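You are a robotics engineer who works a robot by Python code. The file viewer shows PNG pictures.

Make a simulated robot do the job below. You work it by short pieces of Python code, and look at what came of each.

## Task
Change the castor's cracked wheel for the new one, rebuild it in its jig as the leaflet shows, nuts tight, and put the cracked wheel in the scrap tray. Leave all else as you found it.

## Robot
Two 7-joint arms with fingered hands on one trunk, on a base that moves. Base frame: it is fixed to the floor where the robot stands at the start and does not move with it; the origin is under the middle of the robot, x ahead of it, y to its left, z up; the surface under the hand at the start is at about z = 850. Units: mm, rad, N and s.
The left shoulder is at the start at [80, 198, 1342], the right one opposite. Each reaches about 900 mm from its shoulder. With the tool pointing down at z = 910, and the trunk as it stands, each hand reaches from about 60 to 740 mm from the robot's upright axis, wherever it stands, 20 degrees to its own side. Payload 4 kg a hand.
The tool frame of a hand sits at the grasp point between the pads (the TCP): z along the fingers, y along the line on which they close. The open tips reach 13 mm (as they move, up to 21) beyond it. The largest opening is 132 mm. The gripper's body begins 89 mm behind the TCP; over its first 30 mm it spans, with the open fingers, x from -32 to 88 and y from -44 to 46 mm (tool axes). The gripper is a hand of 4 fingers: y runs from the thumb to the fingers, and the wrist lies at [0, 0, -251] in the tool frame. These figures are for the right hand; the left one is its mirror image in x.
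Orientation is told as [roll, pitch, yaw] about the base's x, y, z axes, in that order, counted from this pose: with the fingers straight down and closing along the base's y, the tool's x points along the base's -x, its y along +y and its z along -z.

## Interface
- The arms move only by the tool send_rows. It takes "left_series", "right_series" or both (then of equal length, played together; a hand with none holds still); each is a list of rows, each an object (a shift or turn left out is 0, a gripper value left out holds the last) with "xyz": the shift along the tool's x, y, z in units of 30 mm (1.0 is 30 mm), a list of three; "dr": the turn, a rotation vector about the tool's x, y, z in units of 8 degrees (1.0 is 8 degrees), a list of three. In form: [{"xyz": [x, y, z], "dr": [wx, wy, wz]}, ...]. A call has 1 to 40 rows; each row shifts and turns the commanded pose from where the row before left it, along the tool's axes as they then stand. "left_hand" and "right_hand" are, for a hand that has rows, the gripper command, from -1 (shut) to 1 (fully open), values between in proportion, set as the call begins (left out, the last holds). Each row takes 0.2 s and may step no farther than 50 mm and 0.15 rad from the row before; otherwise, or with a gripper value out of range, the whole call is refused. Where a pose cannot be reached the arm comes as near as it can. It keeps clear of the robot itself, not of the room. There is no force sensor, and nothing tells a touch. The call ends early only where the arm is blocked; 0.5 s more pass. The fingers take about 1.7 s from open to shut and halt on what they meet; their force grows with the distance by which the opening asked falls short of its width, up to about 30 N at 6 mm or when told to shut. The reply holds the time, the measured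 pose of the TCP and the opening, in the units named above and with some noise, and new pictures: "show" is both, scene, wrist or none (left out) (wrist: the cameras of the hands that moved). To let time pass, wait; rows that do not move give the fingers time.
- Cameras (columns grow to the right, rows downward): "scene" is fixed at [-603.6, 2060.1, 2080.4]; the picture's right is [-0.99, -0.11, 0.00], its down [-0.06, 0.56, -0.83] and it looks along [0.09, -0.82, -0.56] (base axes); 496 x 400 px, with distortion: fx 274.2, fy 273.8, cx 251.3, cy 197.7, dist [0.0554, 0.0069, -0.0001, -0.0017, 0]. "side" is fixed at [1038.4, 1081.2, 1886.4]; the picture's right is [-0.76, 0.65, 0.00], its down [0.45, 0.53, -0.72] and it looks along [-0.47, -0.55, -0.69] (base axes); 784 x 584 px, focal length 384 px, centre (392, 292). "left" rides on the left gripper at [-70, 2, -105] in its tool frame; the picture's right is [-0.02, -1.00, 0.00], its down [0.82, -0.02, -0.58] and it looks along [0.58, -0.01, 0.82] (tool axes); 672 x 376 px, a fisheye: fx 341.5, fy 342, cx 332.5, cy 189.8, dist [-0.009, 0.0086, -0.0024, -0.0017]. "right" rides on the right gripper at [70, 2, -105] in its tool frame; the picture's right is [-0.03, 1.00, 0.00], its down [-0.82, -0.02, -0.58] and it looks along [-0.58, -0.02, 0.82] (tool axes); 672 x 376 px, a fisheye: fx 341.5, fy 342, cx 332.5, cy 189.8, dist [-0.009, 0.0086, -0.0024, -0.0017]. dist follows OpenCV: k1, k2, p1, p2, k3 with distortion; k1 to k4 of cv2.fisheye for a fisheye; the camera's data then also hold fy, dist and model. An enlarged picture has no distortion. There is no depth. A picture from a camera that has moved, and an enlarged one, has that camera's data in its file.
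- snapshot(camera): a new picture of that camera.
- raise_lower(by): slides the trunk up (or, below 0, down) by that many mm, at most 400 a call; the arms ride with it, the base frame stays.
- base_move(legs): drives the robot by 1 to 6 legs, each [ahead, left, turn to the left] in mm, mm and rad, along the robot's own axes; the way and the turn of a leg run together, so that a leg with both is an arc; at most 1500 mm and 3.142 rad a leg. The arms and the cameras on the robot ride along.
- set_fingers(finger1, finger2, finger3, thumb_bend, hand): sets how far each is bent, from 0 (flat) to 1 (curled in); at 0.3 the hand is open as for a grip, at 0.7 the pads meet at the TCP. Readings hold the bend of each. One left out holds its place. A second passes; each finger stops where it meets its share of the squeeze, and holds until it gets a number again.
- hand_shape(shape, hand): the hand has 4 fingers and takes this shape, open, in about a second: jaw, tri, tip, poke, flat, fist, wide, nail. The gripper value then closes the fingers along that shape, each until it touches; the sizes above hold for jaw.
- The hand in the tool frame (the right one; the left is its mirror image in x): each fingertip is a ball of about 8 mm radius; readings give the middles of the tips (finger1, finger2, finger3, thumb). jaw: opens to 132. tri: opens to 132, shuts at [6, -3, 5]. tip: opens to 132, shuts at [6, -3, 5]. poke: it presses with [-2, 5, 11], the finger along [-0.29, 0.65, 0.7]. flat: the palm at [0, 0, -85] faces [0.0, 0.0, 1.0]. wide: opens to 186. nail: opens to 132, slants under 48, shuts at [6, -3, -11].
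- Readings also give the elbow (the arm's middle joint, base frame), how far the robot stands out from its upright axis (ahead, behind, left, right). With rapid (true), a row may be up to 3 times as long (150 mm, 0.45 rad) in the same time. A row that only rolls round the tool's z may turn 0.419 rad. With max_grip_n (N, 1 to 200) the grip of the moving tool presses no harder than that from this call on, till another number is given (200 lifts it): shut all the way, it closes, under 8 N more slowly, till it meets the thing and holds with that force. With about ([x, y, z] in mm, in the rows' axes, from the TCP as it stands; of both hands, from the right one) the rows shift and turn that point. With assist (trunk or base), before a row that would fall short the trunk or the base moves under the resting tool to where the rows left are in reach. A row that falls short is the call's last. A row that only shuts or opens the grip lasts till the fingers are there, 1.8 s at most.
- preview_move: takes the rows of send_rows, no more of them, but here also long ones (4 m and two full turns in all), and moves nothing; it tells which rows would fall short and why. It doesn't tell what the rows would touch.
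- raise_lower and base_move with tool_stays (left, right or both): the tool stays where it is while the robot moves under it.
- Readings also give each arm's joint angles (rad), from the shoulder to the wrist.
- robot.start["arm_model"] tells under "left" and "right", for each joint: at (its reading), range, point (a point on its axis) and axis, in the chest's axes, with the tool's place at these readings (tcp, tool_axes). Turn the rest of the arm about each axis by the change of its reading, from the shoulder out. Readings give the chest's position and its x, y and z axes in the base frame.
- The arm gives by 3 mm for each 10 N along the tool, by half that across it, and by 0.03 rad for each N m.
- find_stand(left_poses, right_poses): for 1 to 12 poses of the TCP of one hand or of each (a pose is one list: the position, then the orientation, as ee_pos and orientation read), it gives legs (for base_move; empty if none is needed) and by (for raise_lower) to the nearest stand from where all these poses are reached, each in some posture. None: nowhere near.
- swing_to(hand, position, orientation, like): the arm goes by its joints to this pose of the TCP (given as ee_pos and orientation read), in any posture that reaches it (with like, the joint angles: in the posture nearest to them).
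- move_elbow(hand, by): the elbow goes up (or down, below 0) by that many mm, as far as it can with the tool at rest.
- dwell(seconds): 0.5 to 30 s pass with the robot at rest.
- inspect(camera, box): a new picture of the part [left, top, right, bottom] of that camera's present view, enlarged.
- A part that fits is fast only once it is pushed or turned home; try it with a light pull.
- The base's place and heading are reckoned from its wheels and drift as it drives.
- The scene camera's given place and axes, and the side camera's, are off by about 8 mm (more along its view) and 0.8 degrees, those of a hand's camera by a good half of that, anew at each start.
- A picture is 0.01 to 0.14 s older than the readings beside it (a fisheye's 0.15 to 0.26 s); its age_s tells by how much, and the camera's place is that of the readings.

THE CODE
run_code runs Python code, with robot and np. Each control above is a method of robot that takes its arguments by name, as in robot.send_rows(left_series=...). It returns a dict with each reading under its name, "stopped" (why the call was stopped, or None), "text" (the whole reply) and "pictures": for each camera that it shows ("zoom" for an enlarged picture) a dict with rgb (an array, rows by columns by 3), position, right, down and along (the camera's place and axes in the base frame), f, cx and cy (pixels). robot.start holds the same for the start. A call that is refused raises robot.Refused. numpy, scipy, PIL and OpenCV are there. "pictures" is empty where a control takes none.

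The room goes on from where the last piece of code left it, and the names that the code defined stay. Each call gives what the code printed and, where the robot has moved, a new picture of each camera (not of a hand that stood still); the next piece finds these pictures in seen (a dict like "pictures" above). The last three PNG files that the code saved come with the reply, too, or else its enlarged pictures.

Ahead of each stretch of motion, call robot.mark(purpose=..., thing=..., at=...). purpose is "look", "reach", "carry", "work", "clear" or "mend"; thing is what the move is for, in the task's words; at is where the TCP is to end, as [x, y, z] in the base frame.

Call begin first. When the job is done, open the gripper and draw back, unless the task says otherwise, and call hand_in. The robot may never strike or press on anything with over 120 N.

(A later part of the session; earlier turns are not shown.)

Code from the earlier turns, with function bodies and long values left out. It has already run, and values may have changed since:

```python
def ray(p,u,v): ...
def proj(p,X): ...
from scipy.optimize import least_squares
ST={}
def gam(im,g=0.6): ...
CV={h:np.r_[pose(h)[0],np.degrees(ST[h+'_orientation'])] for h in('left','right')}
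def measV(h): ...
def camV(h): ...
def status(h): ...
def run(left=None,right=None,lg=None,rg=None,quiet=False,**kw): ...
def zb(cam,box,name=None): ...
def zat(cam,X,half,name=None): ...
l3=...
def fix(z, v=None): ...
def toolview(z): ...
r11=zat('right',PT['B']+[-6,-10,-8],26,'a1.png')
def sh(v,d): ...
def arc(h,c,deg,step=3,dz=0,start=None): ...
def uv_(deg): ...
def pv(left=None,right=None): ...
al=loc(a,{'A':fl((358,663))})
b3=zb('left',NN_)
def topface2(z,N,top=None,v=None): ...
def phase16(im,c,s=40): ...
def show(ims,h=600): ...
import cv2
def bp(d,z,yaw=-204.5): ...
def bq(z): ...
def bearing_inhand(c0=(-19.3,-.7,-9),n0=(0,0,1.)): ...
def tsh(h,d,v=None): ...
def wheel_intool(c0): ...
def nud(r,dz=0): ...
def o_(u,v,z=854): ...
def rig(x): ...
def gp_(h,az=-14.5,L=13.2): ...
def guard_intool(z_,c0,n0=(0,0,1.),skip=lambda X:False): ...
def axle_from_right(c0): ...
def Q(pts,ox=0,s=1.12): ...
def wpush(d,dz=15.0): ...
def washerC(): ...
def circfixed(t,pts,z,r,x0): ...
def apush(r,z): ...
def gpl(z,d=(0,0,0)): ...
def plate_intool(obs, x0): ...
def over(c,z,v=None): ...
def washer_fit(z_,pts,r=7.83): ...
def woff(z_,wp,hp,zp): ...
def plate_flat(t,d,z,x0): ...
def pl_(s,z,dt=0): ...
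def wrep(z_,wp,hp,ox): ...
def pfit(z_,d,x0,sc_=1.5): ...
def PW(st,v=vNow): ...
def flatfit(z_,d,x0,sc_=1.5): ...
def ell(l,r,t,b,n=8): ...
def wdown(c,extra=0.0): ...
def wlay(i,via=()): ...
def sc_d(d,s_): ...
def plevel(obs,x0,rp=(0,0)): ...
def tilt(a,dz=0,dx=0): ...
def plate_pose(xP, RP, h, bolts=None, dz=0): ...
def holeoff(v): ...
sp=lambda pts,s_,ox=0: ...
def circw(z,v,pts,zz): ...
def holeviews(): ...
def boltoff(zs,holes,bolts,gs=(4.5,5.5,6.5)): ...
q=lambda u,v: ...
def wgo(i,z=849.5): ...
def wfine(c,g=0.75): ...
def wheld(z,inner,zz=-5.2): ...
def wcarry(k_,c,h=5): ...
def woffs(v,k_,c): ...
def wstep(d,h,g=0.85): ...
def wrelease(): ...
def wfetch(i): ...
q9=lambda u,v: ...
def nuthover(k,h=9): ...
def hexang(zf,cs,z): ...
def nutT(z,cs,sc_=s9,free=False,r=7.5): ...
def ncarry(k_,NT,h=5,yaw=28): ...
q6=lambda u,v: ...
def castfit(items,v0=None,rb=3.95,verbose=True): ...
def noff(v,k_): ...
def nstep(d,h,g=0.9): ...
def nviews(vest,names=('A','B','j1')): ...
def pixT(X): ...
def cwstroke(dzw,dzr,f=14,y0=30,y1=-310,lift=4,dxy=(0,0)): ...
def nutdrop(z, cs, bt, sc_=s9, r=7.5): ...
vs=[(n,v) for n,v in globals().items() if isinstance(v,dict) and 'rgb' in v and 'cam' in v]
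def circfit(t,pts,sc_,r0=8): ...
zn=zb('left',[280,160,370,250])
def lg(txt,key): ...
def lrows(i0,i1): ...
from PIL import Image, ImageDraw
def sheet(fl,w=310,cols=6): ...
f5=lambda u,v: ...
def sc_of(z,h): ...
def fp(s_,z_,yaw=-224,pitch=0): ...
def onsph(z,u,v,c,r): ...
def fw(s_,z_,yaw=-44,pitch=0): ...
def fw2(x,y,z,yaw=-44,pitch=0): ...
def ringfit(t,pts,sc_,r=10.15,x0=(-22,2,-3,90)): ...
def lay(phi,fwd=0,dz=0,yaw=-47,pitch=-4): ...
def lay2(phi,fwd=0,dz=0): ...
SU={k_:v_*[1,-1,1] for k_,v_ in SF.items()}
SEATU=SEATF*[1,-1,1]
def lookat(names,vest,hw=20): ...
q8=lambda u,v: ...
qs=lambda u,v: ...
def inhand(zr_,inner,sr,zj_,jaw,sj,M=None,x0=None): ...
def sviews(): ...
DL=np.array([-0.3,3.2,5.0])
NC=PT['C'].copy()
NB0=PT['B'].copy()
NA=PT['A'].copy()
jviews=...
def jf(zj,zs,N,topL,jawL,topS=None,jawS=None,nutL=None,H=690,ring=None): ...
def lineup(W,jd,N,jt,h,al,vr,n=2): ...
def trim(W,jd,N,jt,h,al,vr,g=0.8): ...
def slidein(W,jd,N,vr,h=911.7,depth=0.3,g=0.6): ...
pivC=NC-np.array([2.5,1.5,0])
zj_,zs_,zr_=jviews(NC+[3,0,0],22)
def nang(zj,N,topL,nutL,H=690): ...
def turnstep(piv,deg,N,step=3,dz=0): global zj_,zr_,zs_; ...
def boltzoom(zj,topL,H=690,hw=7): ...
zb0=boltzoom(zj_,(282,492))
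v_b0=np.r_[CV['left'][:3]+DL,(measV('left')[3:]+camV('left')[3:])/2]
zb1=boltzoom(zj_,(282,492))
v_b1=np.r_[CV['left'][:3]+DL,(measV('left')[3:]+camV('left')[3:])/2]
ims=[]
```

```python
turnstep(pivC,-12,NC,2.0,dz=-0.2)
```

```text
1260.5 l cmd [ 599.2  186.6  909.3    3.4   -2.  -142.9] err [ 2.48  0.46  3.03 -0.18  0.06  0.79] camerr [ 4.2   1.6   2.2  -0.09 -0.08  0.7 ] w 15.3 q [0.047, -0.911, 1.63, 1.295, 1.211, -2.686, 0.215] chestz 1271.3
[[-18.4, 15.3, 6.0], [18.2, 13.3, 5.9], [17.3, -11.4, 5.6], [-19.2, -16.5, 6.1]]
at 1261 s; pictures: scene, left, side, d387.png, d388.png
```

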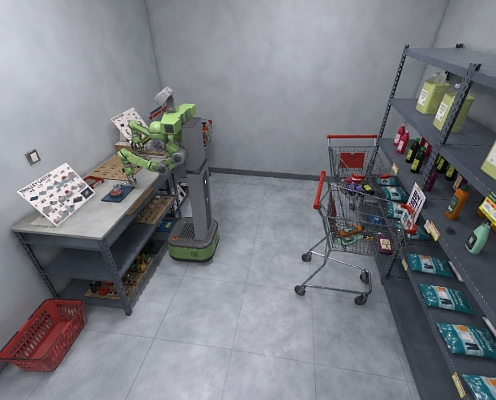

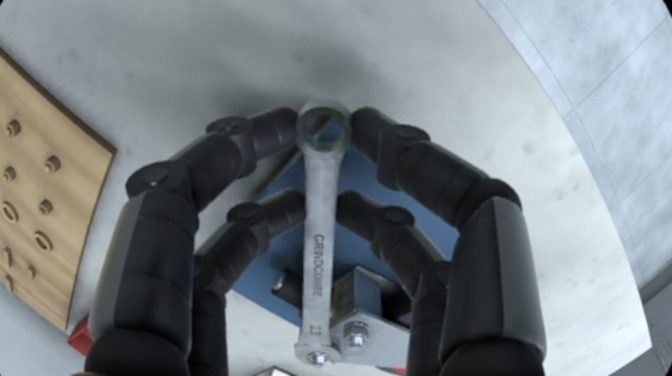

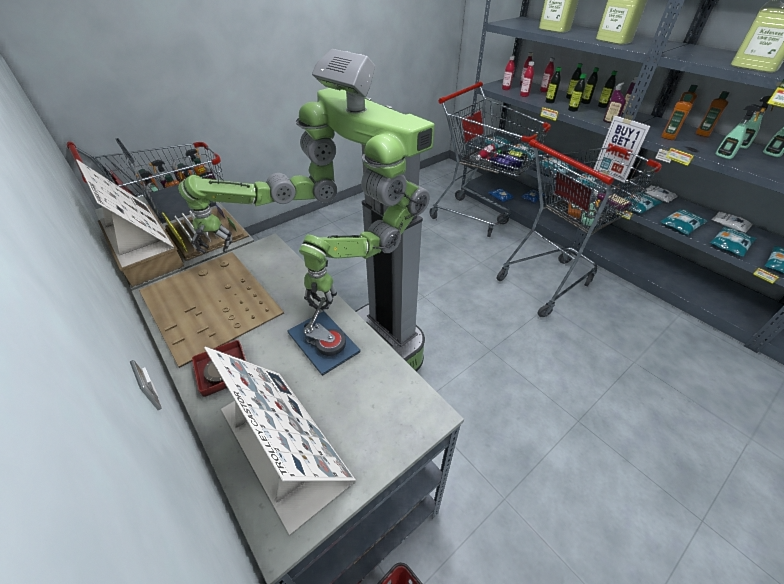

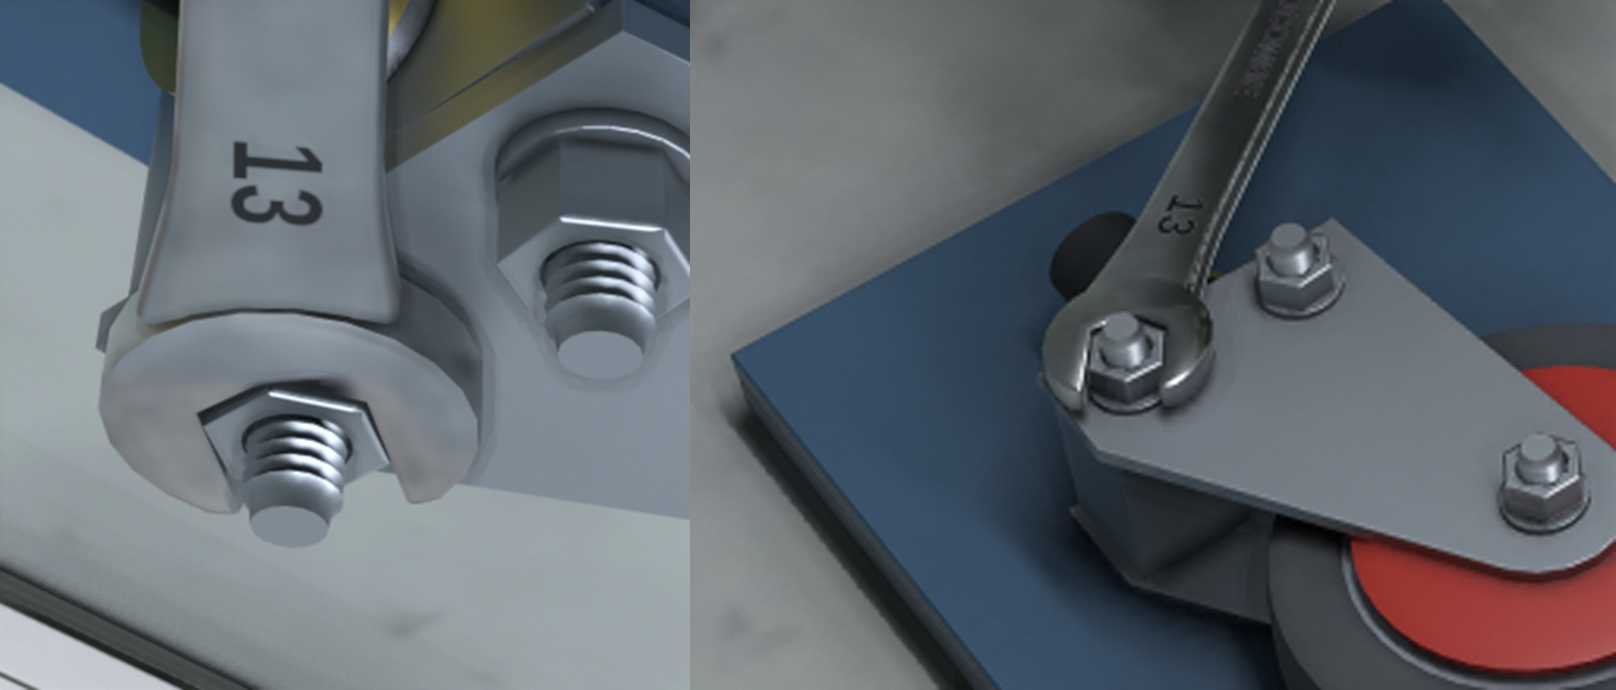

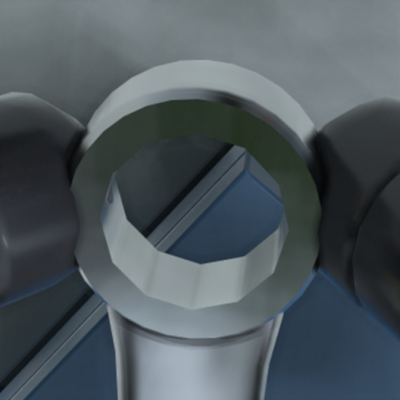

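```python
nang(zj_,NC,(289,526),[(270,392),(360,407),(387,461),(203,422),(232,477)])
nang(zj_,NB0,(600,355),[(560,219),(664,228),(497,262),(535,311)])
names=[n for n,_ in vs]
ims=[]
for n in names[8:80]:
    g_=globals()[n]
    if not(isinstance(g_,dict) and 'rgb' in g_): g_={'rgb':np.zeros((10,10,3),np.uint8)}
    im=Image.fromarray(g_['rgb']);im.thumbnail((155,155));c=Image.new('RGB',(155,155));c.paste(im);ImageDraw.Draw(c).text((3,3),n,fill=(255,255,0));ims.append(np.array(c))
Image.fromarray(np.vstack([np.hstack(ims[i:i+12]) for i in range(0,72,12)])).save('sheet.png')
show([l3['rgb']],1008)
```

```text
nut z, angle, res 913.96 55.3 2.7
nut z, angle, res 914.27 3.5 5.5
at 1261 s; pictures: sheet.png, d389.png
```

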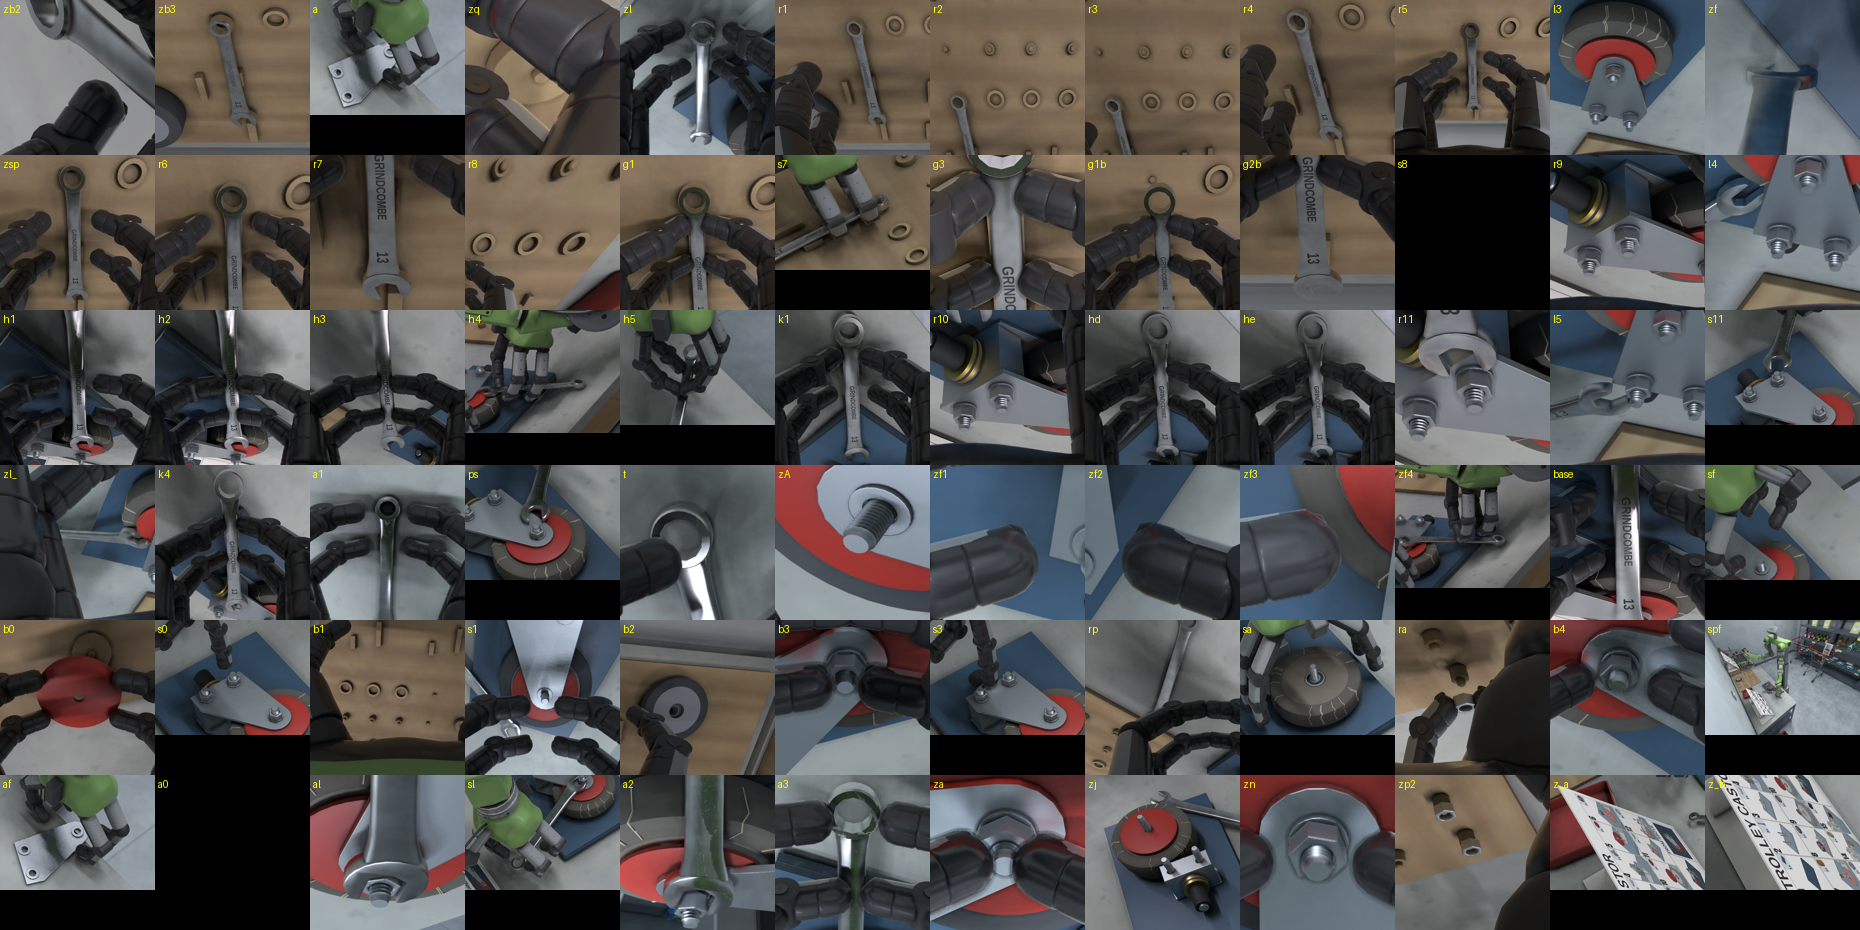

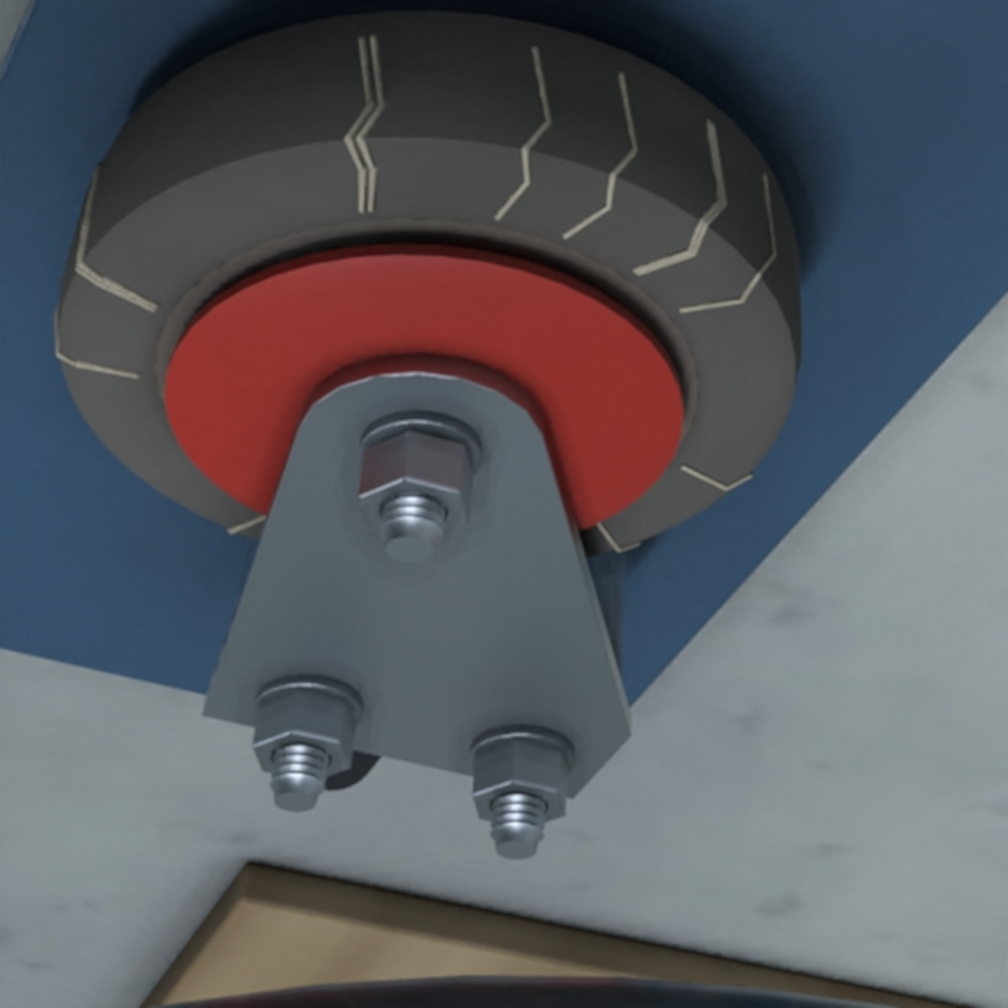

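```python
show([r11['rgb']],1008);show([al['rgb'],b3['rgb']],900);print(r11.keys(),r11['cam'],al['cam'])
```

```text
dict_keys(['position', 'right', 'down', 'along', 'f', 'cx', 'cy', 'age_s', 'rgb', 'cam', 'pose', 'cv', 'mv', 'camv']) right left
at 1261 s; pictures: d390.png, d391.png
```

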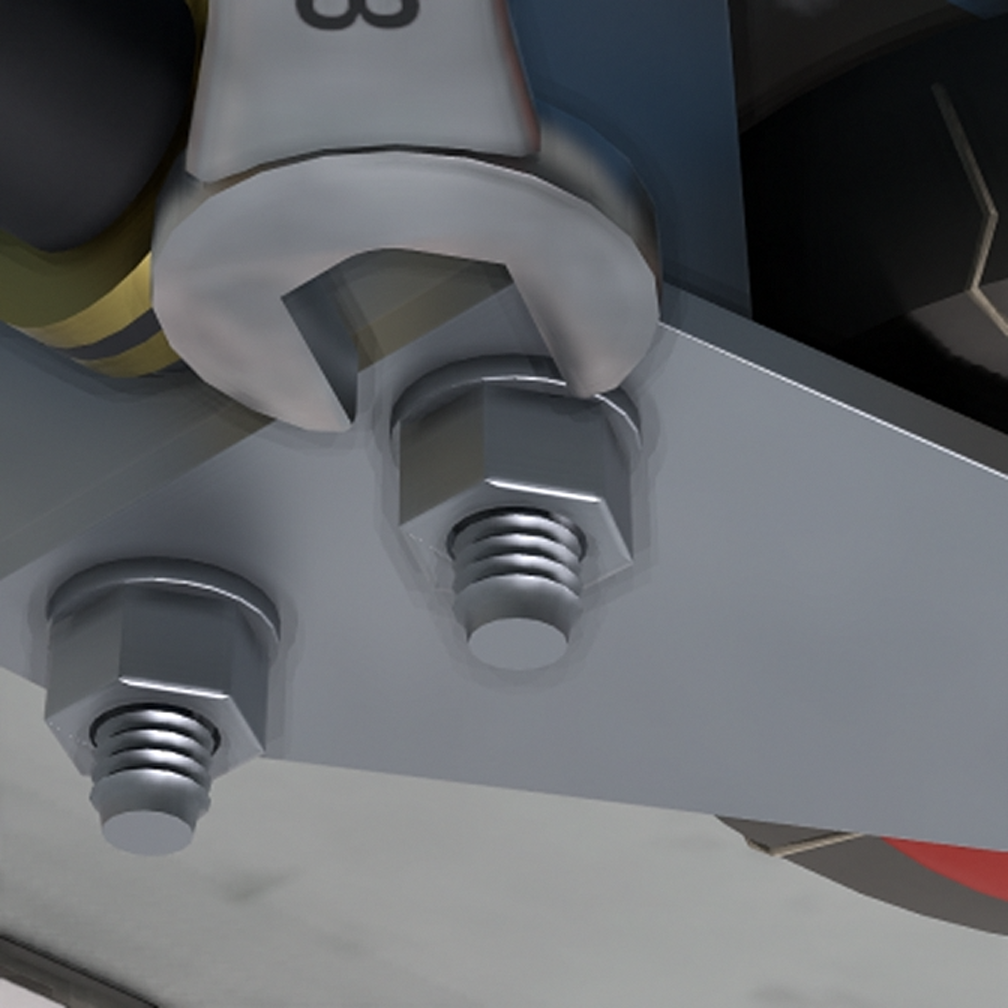

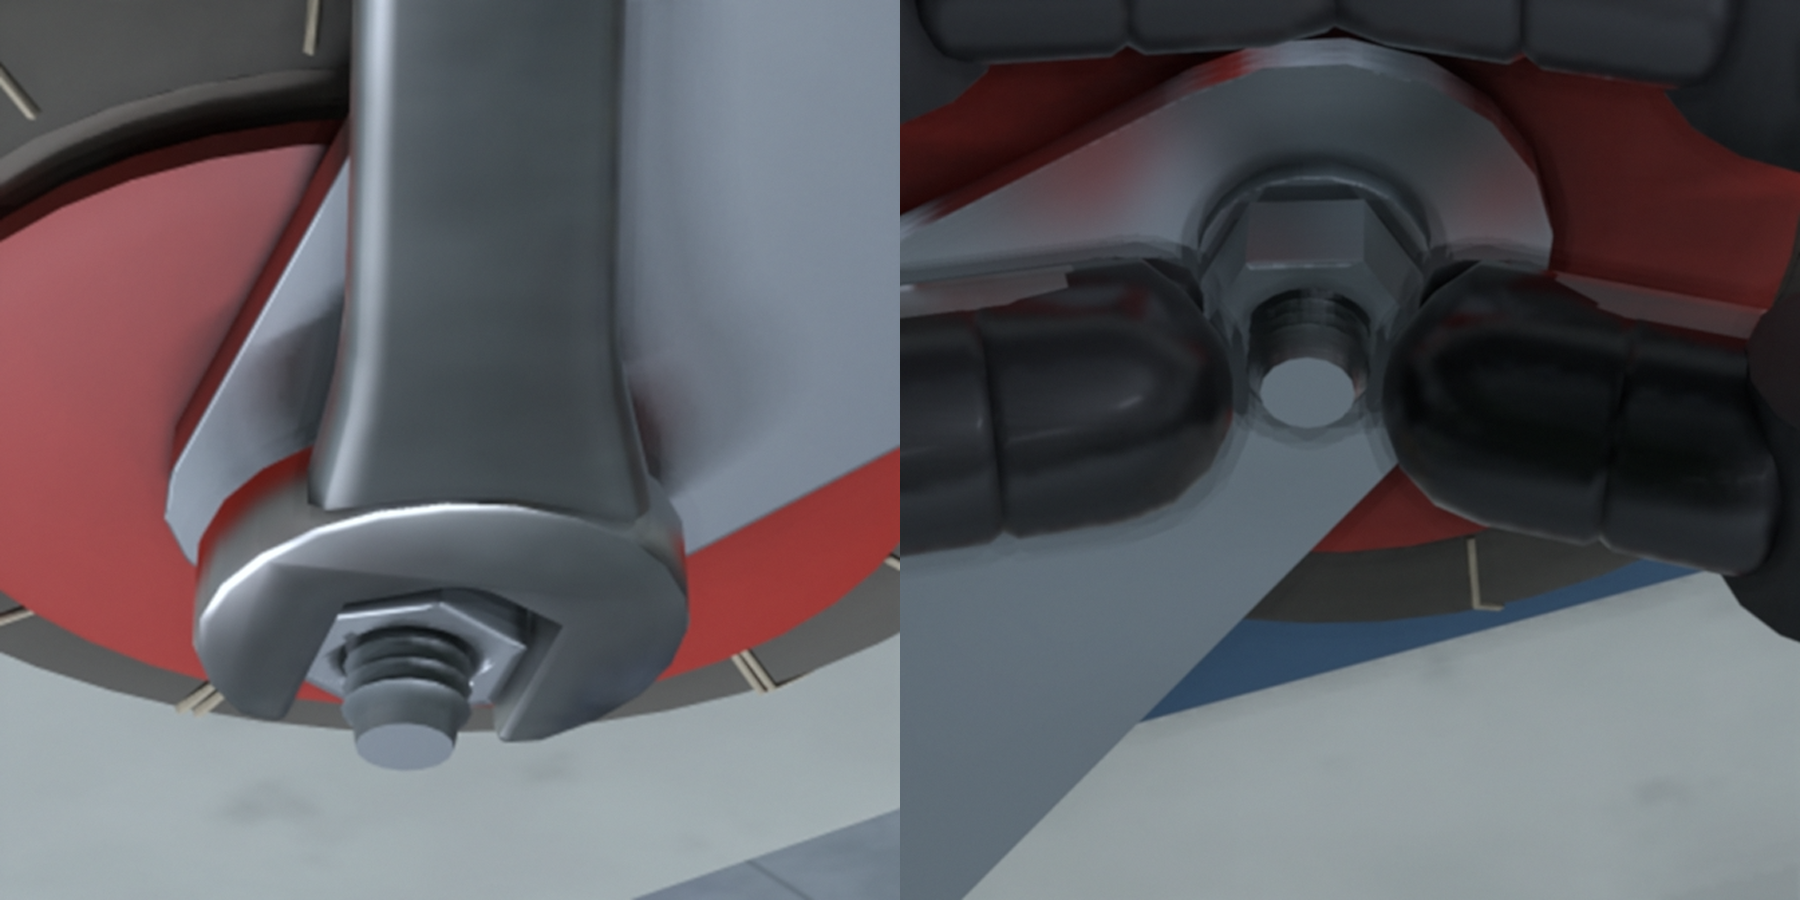

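```python
def drop2(z,N,top,cs,H):
    sl=H/z['rgb'].shape[0];ql=lambda u,v:(u/sl,v/sl)
    zf=dict(z);d=ray(zf,*ql(*top));out=[]
    def F(x):
        g=dict(zf);g['position']=N-d*x[2];E=[]
        P=np.array([proj(g,[N[0]+7.45*np.cos(a),N[1]+7.45*np.sin(a),N[2]-x[0]]) for a in np.radians(x[1]+60*np.arange(6))])
        for c in cs:
            e=P-np.array(ql(*c));E+=list(e[np.argmin(np.linalg.norm(e,axis=1))])
        return np.r_[E,(x[2]-np.linalg.norm(N-z['position']))/3]
    b=min((least_squares(F,[6,a0,np.linalg.norm(N-z['position'])]) for a0 in (0,15,30,45)),key=lambda s:s.cost)
    print('drop',b.x[0].round(2),'ang',(b.x[1]%60).round(1),'range',b.x[2].round(1),np.linalg.norm(N-z['position']).round(1),'res',np.abs(b.fun[:-1]).max().round(1))
drop2(r11,NB0,(517,643),[(486,481),(602,499),(633,563),(400,526)],1008)
drop2(r11,NC,(148,833),[(120,680),(230,696),(265,752),(46,721)],1008)
drop2(al,NA,(405,746),[(438,604),(525,648),(337,616),(305,679),(490,703)],900)
print('now');drop2(zj_,NC,(289,526),[(270,392),(360,407),(387,461),(203,422),(232,477)],690)
drop2(zj_,NB0,(600,355),[(560,219),(664,228),(497,262)],690)
drop2(zn,NA,(502,630),[(443,398),(632,432),(692,578),(372,658),(315,514)],1008)
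```

```text
drop 6.09 ang 57.8 range 224.3 215.2 res 1.2
drop 6.14 ang 58.3 range 246.5 237.5 res 1.2
drop 5.26 ang 3.6 range 246.0 230.2 res 7.3
now
drop 6.38 ang 55.0 range 225.8 220.6 res 2.8
drop 5.98 ang 3.9 range 202.7 198.5 res 1.9
drop 4.98 ang 57.3 range 141.0 137.2 res 3.9
at 1261 s; pictures: none, as the robot has not moved
```

```python
def ringpos(z):
    g=cv2.cvtColor(z['rgb'],cv2.COLOR_RGB2GRAY);return g
zL=zb('left',[245,60,405,250]);zrL=zr_;zsL=zs_;mL=measV('left');cL=camV('left')
p=arc('left',pivC,2.0,1.0);run(left=p+[p[-1]]*2)
zj_,zs_,zr_=jviews(NC+[3,0,0],22);zU=zb('left',[245,60,405,250])
show([zL['rgb'],zU['rgb']],900);show([zrL['rgb'],zr_['rgb']],672);print(ST['left_fingertips'])
```

```text
1261.4 l cmd [ 602.1  183.   909.3    3.4   -2.  -140.9] err [ 2.69  2.38  4.13 -0.36 -0.16  0.4 ] camerr [ 4.13  2.41  2.22 -0.23 -0.23  0.36] w 15.3 q [0.035, -0.902, 1.642, 1.271, 1.203, -2.677, 0.25] chestz 1271.3
[[-18.4, 15.3, 6.0], [18.2, 13.3, 5.9], [17.3, -11.4, 5.6], [-19.2, -16.5, 6.1]]
at 1261 s; pictures: scene, left, side, d392.png, d393.png
```

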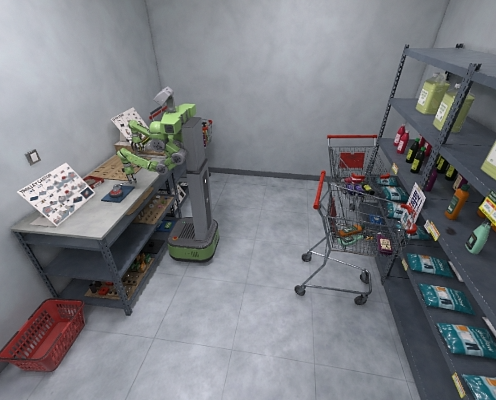

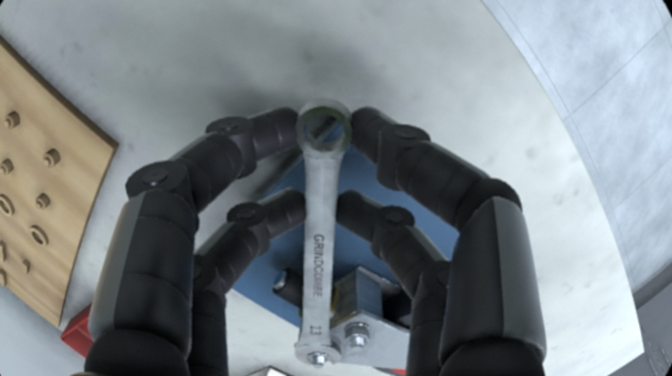

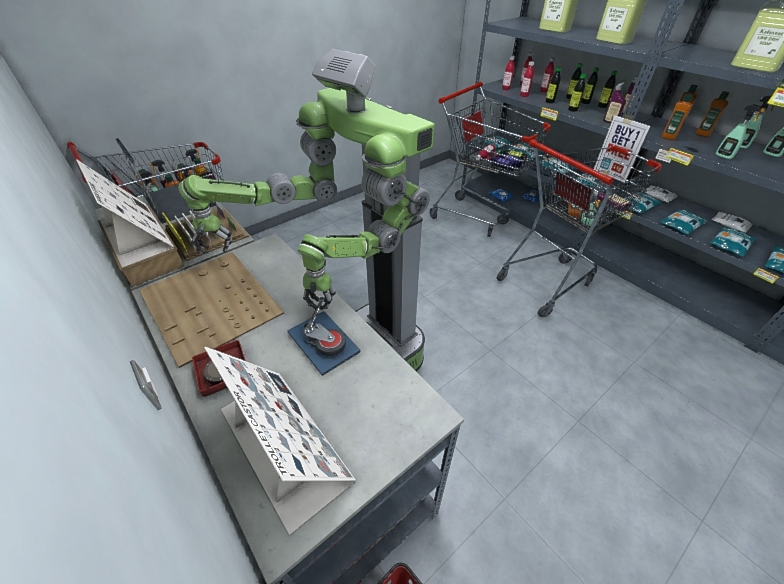

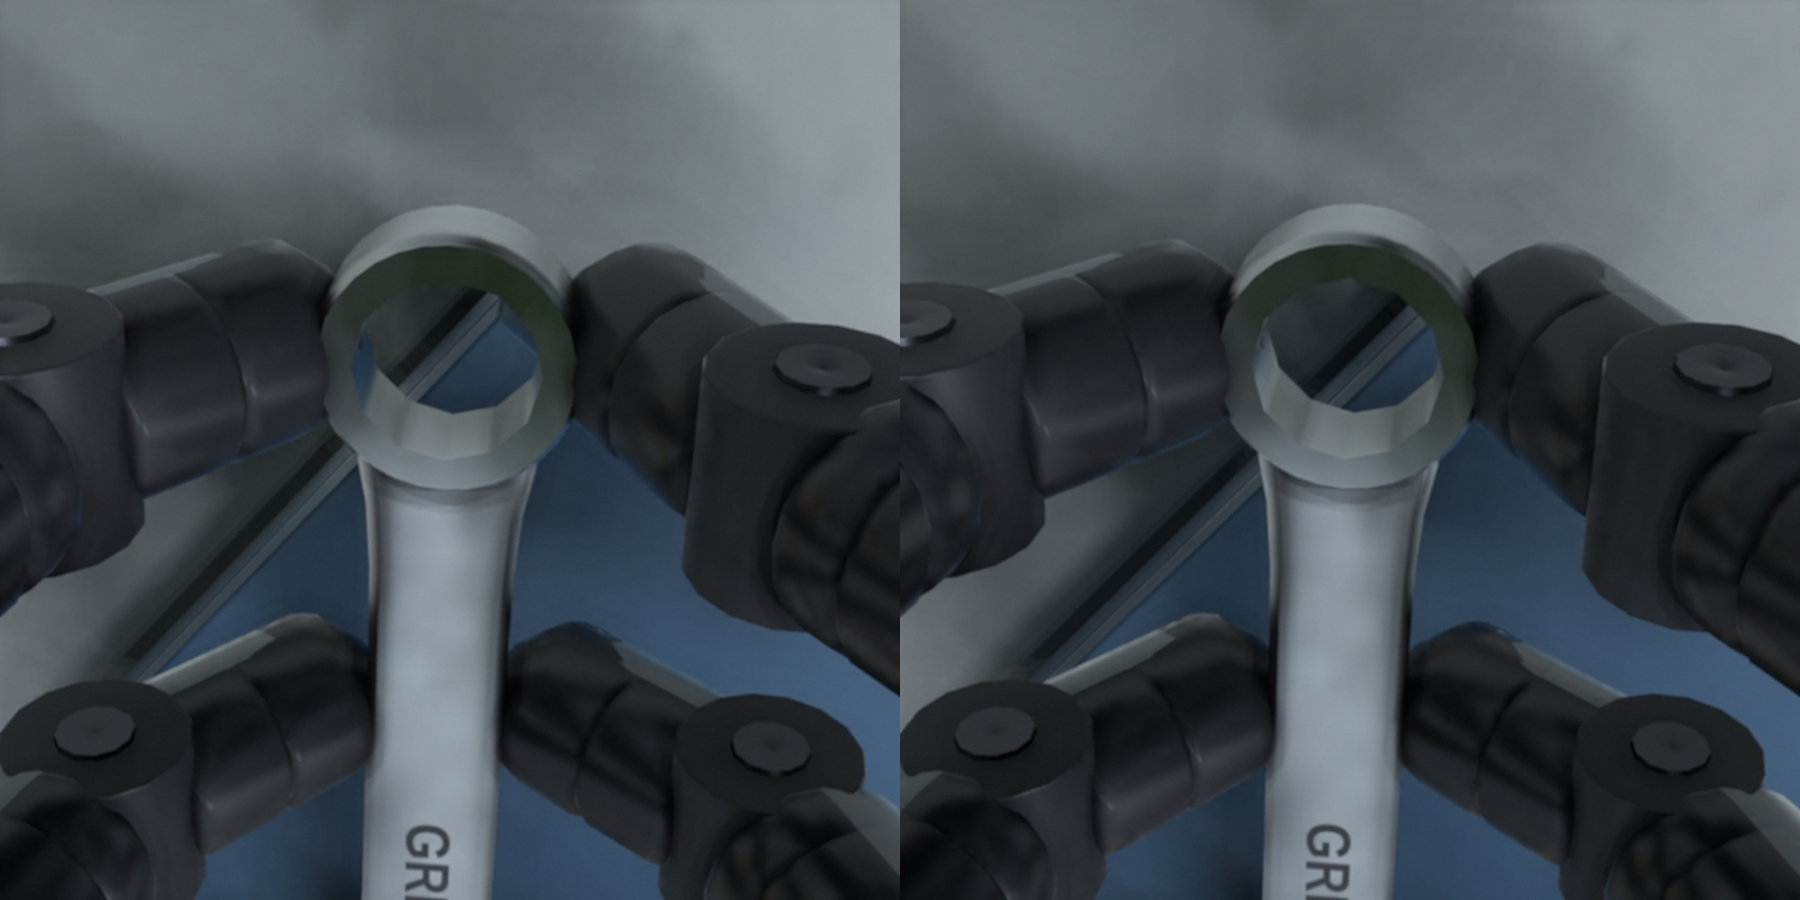

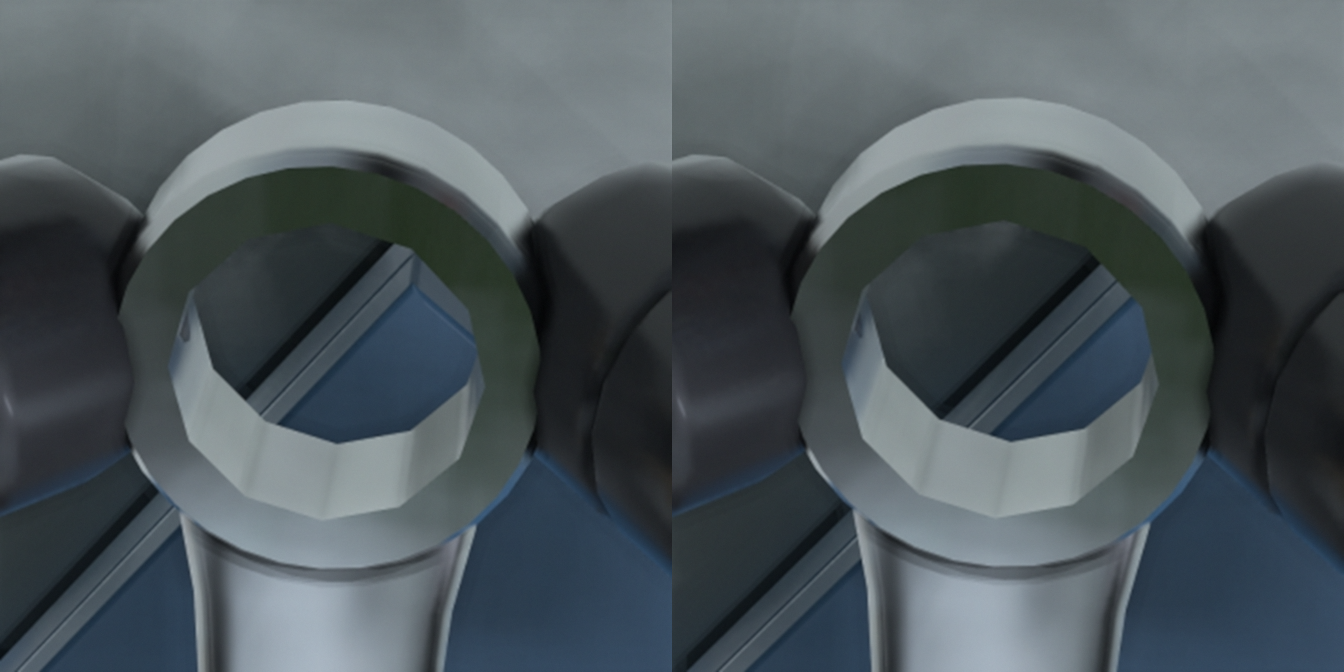

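```python
print(status('left'),CV['left'],pivC,NC,NB0,NA)
zj_,zs_,zr_=jviews(NC+[3,0,0],22);show([zj_['rgb'],zs_['rgb']],690);show([zr_['rgb']],400)
s1=robot.snapshot(camera='left')['pictures']['left'];show([s1['rgb']],700)
```

```text
l cmd [ 602.1  183.   909.3    3.4   -2.  -140.9] err [ 2.69  2.38  4.13 -0.36 -0.16  0.4 ] camerr [ 4.13  2.41  2.22 -0.23 -0.23  0.36] w 15.3 q [0.035, -0.902, 1.642, 1.271, 1.203, -2.677, 0.25] chestz 1271.3 [ 602.109  183.022  909.274    3.393   -2.013 -140.885] [704.22  267.634 920.377] [706.72  269.134 920.377] [672.867 270.476 920.436] [666.477 339.467 920.079]
at 1261 s; pictures: d394.png, d395.png, d396.png
```

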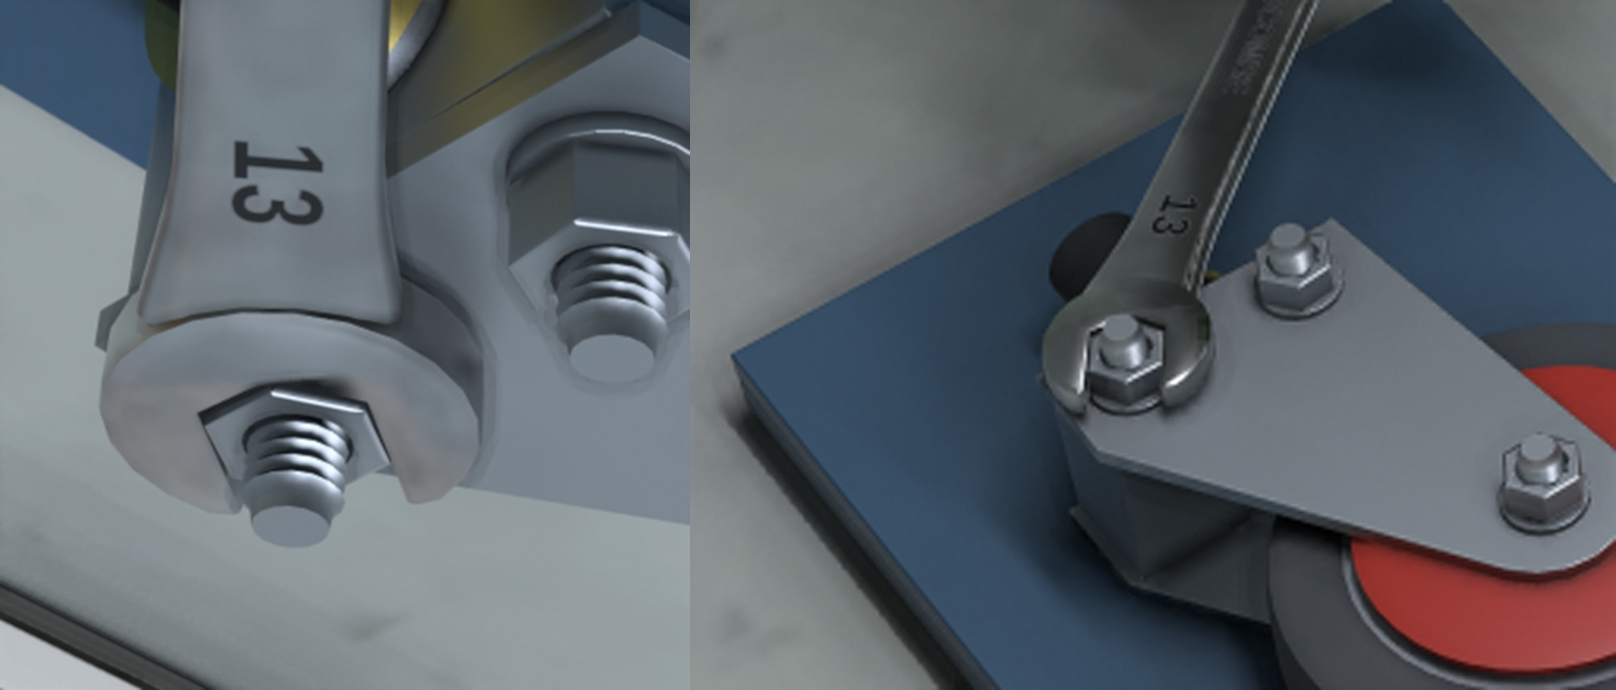

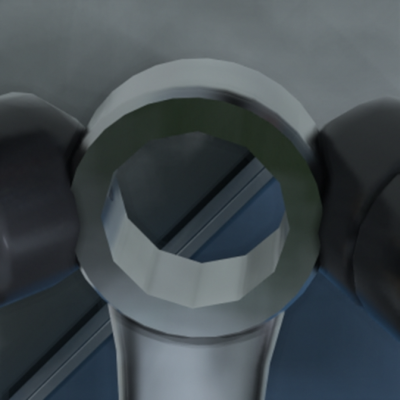

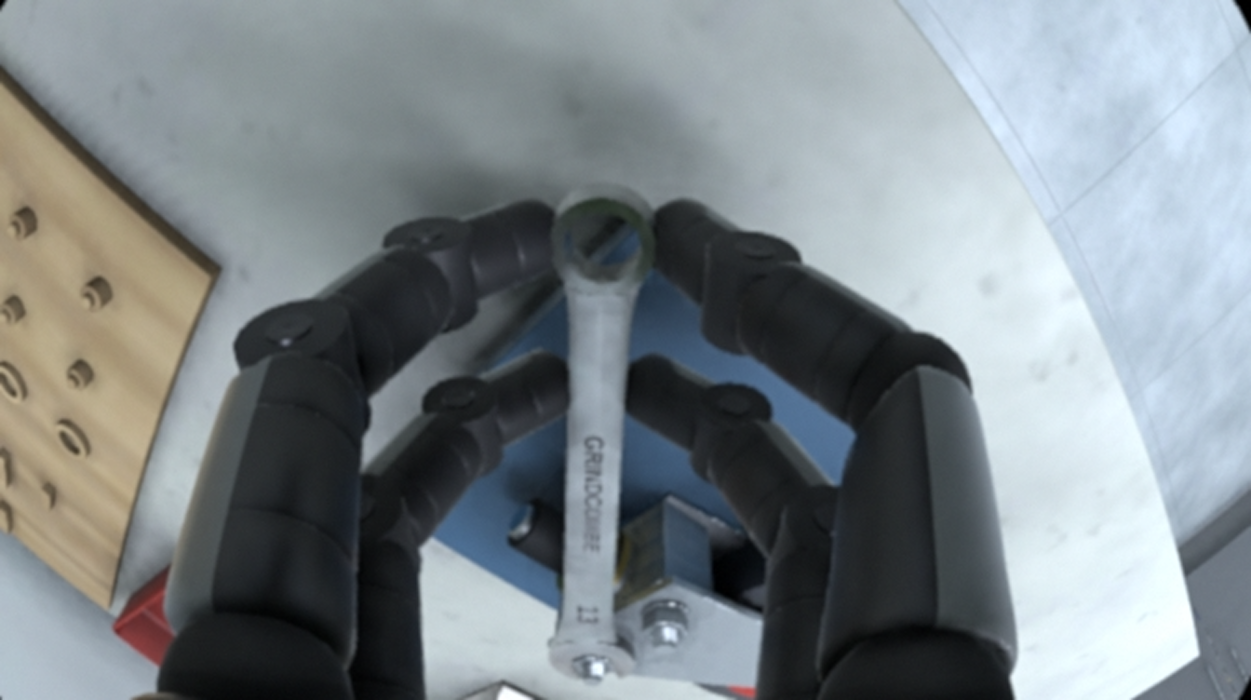

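```python
import re
c=CV['left'].copy()
p1=[sh(c,-d*uv_(54.3)) for d in (3,8,14,19)]
p2=arc('left',pivC,60.8,6,start=p1[-1])
p=p1+p2
print(p[-1])
if pv(left=p):
    robot.mark(purpose='work',thing='spanner on nut C (fresh stroke)',at=[float(a) for a in p[-1][:3]])
    run(left=p+[p[-1]]*2)
    zj_,zs_,zr_=jviews(NC+[3,-8,0],22);show([zj_['rgb'],zs_['rgb']],690);show([zr_['rgb']],400);print(ST['left_fingertips'])
```

```text
[736.324 120.014 909.274   3.393  -2.013 -80.085]
every row is in reach
1265.0 l cmd [736.3 120.  909.3   3.4  -2.  -80.1] err [ 1.38  0.59  3.83  0.04 -0.39  0.62] camerr [ 5.3   0.79  3.59 -0.03 -0.44  0.62] w 13.1 q [-0.145, -0.295, 1.576, 0.63, 0.88, -2.328, 1.201] chestz 1271.3
[[-17.6, 13.2, 6.2], [17.9, 9.8, 5.2], [18.3, -10.7, 6.2], [-19.4, -15.0, 7.1]]
at 1265 s; pictures: scene, left, side, d397.png, d398.png
```

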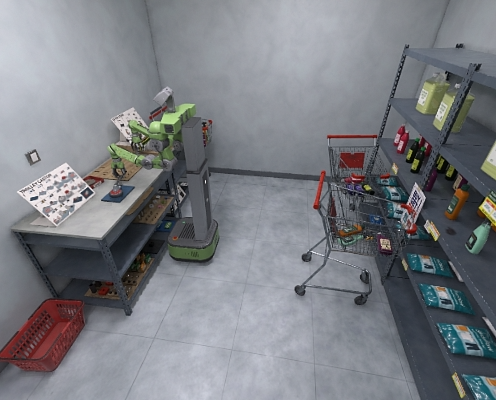

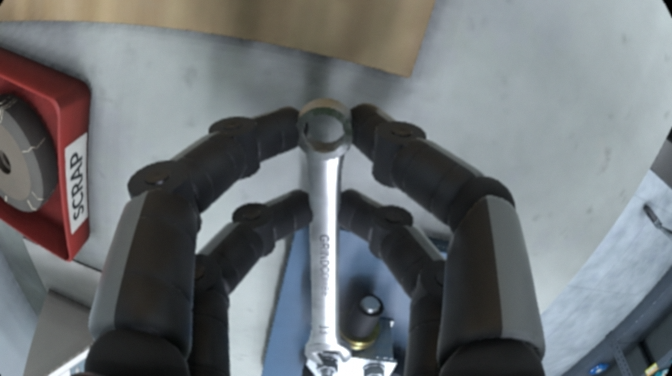

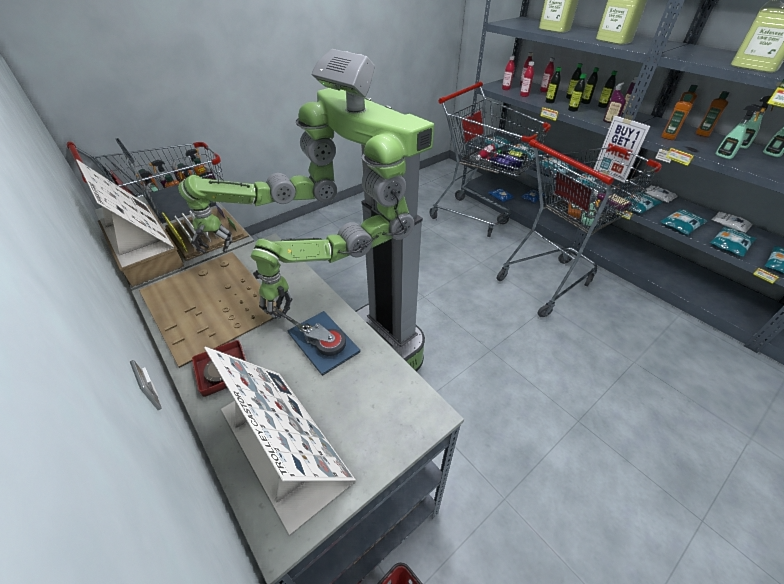

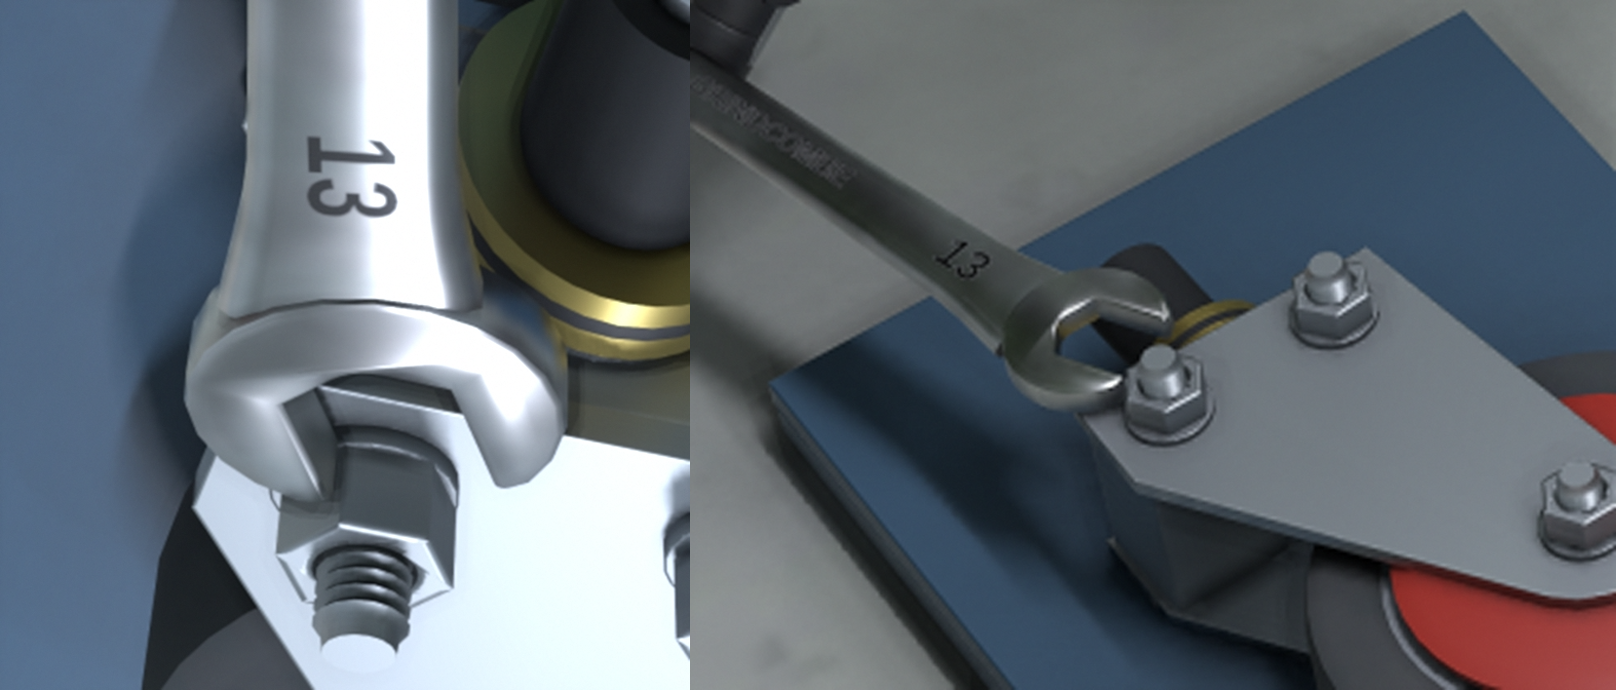

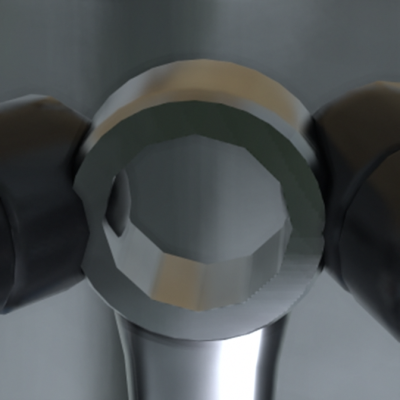

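```python
W,jd_,vr=jf(zj_,zs_,NC,(359,653),{'tipA':(322,499),'tipB':(506,486),'cA':(281,403),'cB':(455,388)},(1160,358),{'tipA':(1122,377),'tipB':(1166,306),'cA':(1058,350),'cB':(1098,295)},[(277,552),(338,525),(428,540),(453,588)])
drop2(zj_,NC,(359,653),[(277,552),(338,525),(428,540),(453,588)],690)
print(SU,SEATU)
zr,zj=sviews();zf_=zb('left',[270,170,380,250]);show([zr['rgb'],gam(zf_['rgb'],0.6)],700)
```

```text
anchor side [ 0.  -0.2  0.2]
hand d [3.2 0.6 4.6] spanner rpy [ -0.6   0.2 101.4] res 6.5
seat [709.5 249.6 909.6] jd 116.0 along -18.8 lat 6.1
nut (np.float64(914.02), np.float64(58.4), np.float64(2.1))
drop 6.33 ang 57.9 range 242.0 239.7 res 2.0
{'ring': array([ 0. , -0. ,  4.2]), 'tipA': array([163.2,  -2.8,   3.2]), 'tipB': array([159.3,  12.3,   3.2]), 'cA': array([148.4,  -5.5,   3.2]), 'cB': array([145.4,   7.3,   3.2]), 'ringb': array([ 0. , -0. , -4.2])} [151.2   2.    0. ]
at 1265 s; pictures: d399.png
```

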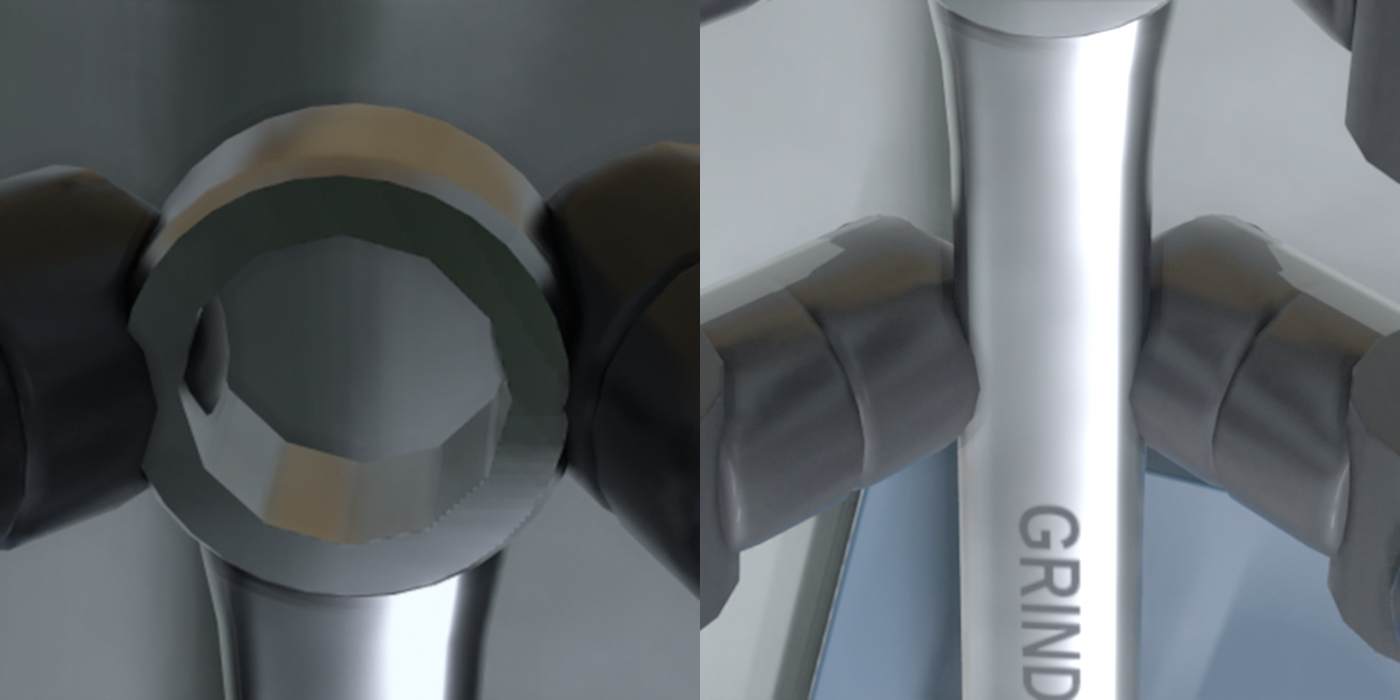

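```python
zs2=zat('side',NC+[2,-12,-6],9);zj2=zb('left',[300,336,356,376])
show([zs2['rgb']],900);show([zj2['rgb']],900);print(zs2['rgb'].shape,zj2['rgb'].shape)
```

```text
(584, 784, 3) (672, 672, 3)
at 1265 s; pictures: d400.png, d401.png
```

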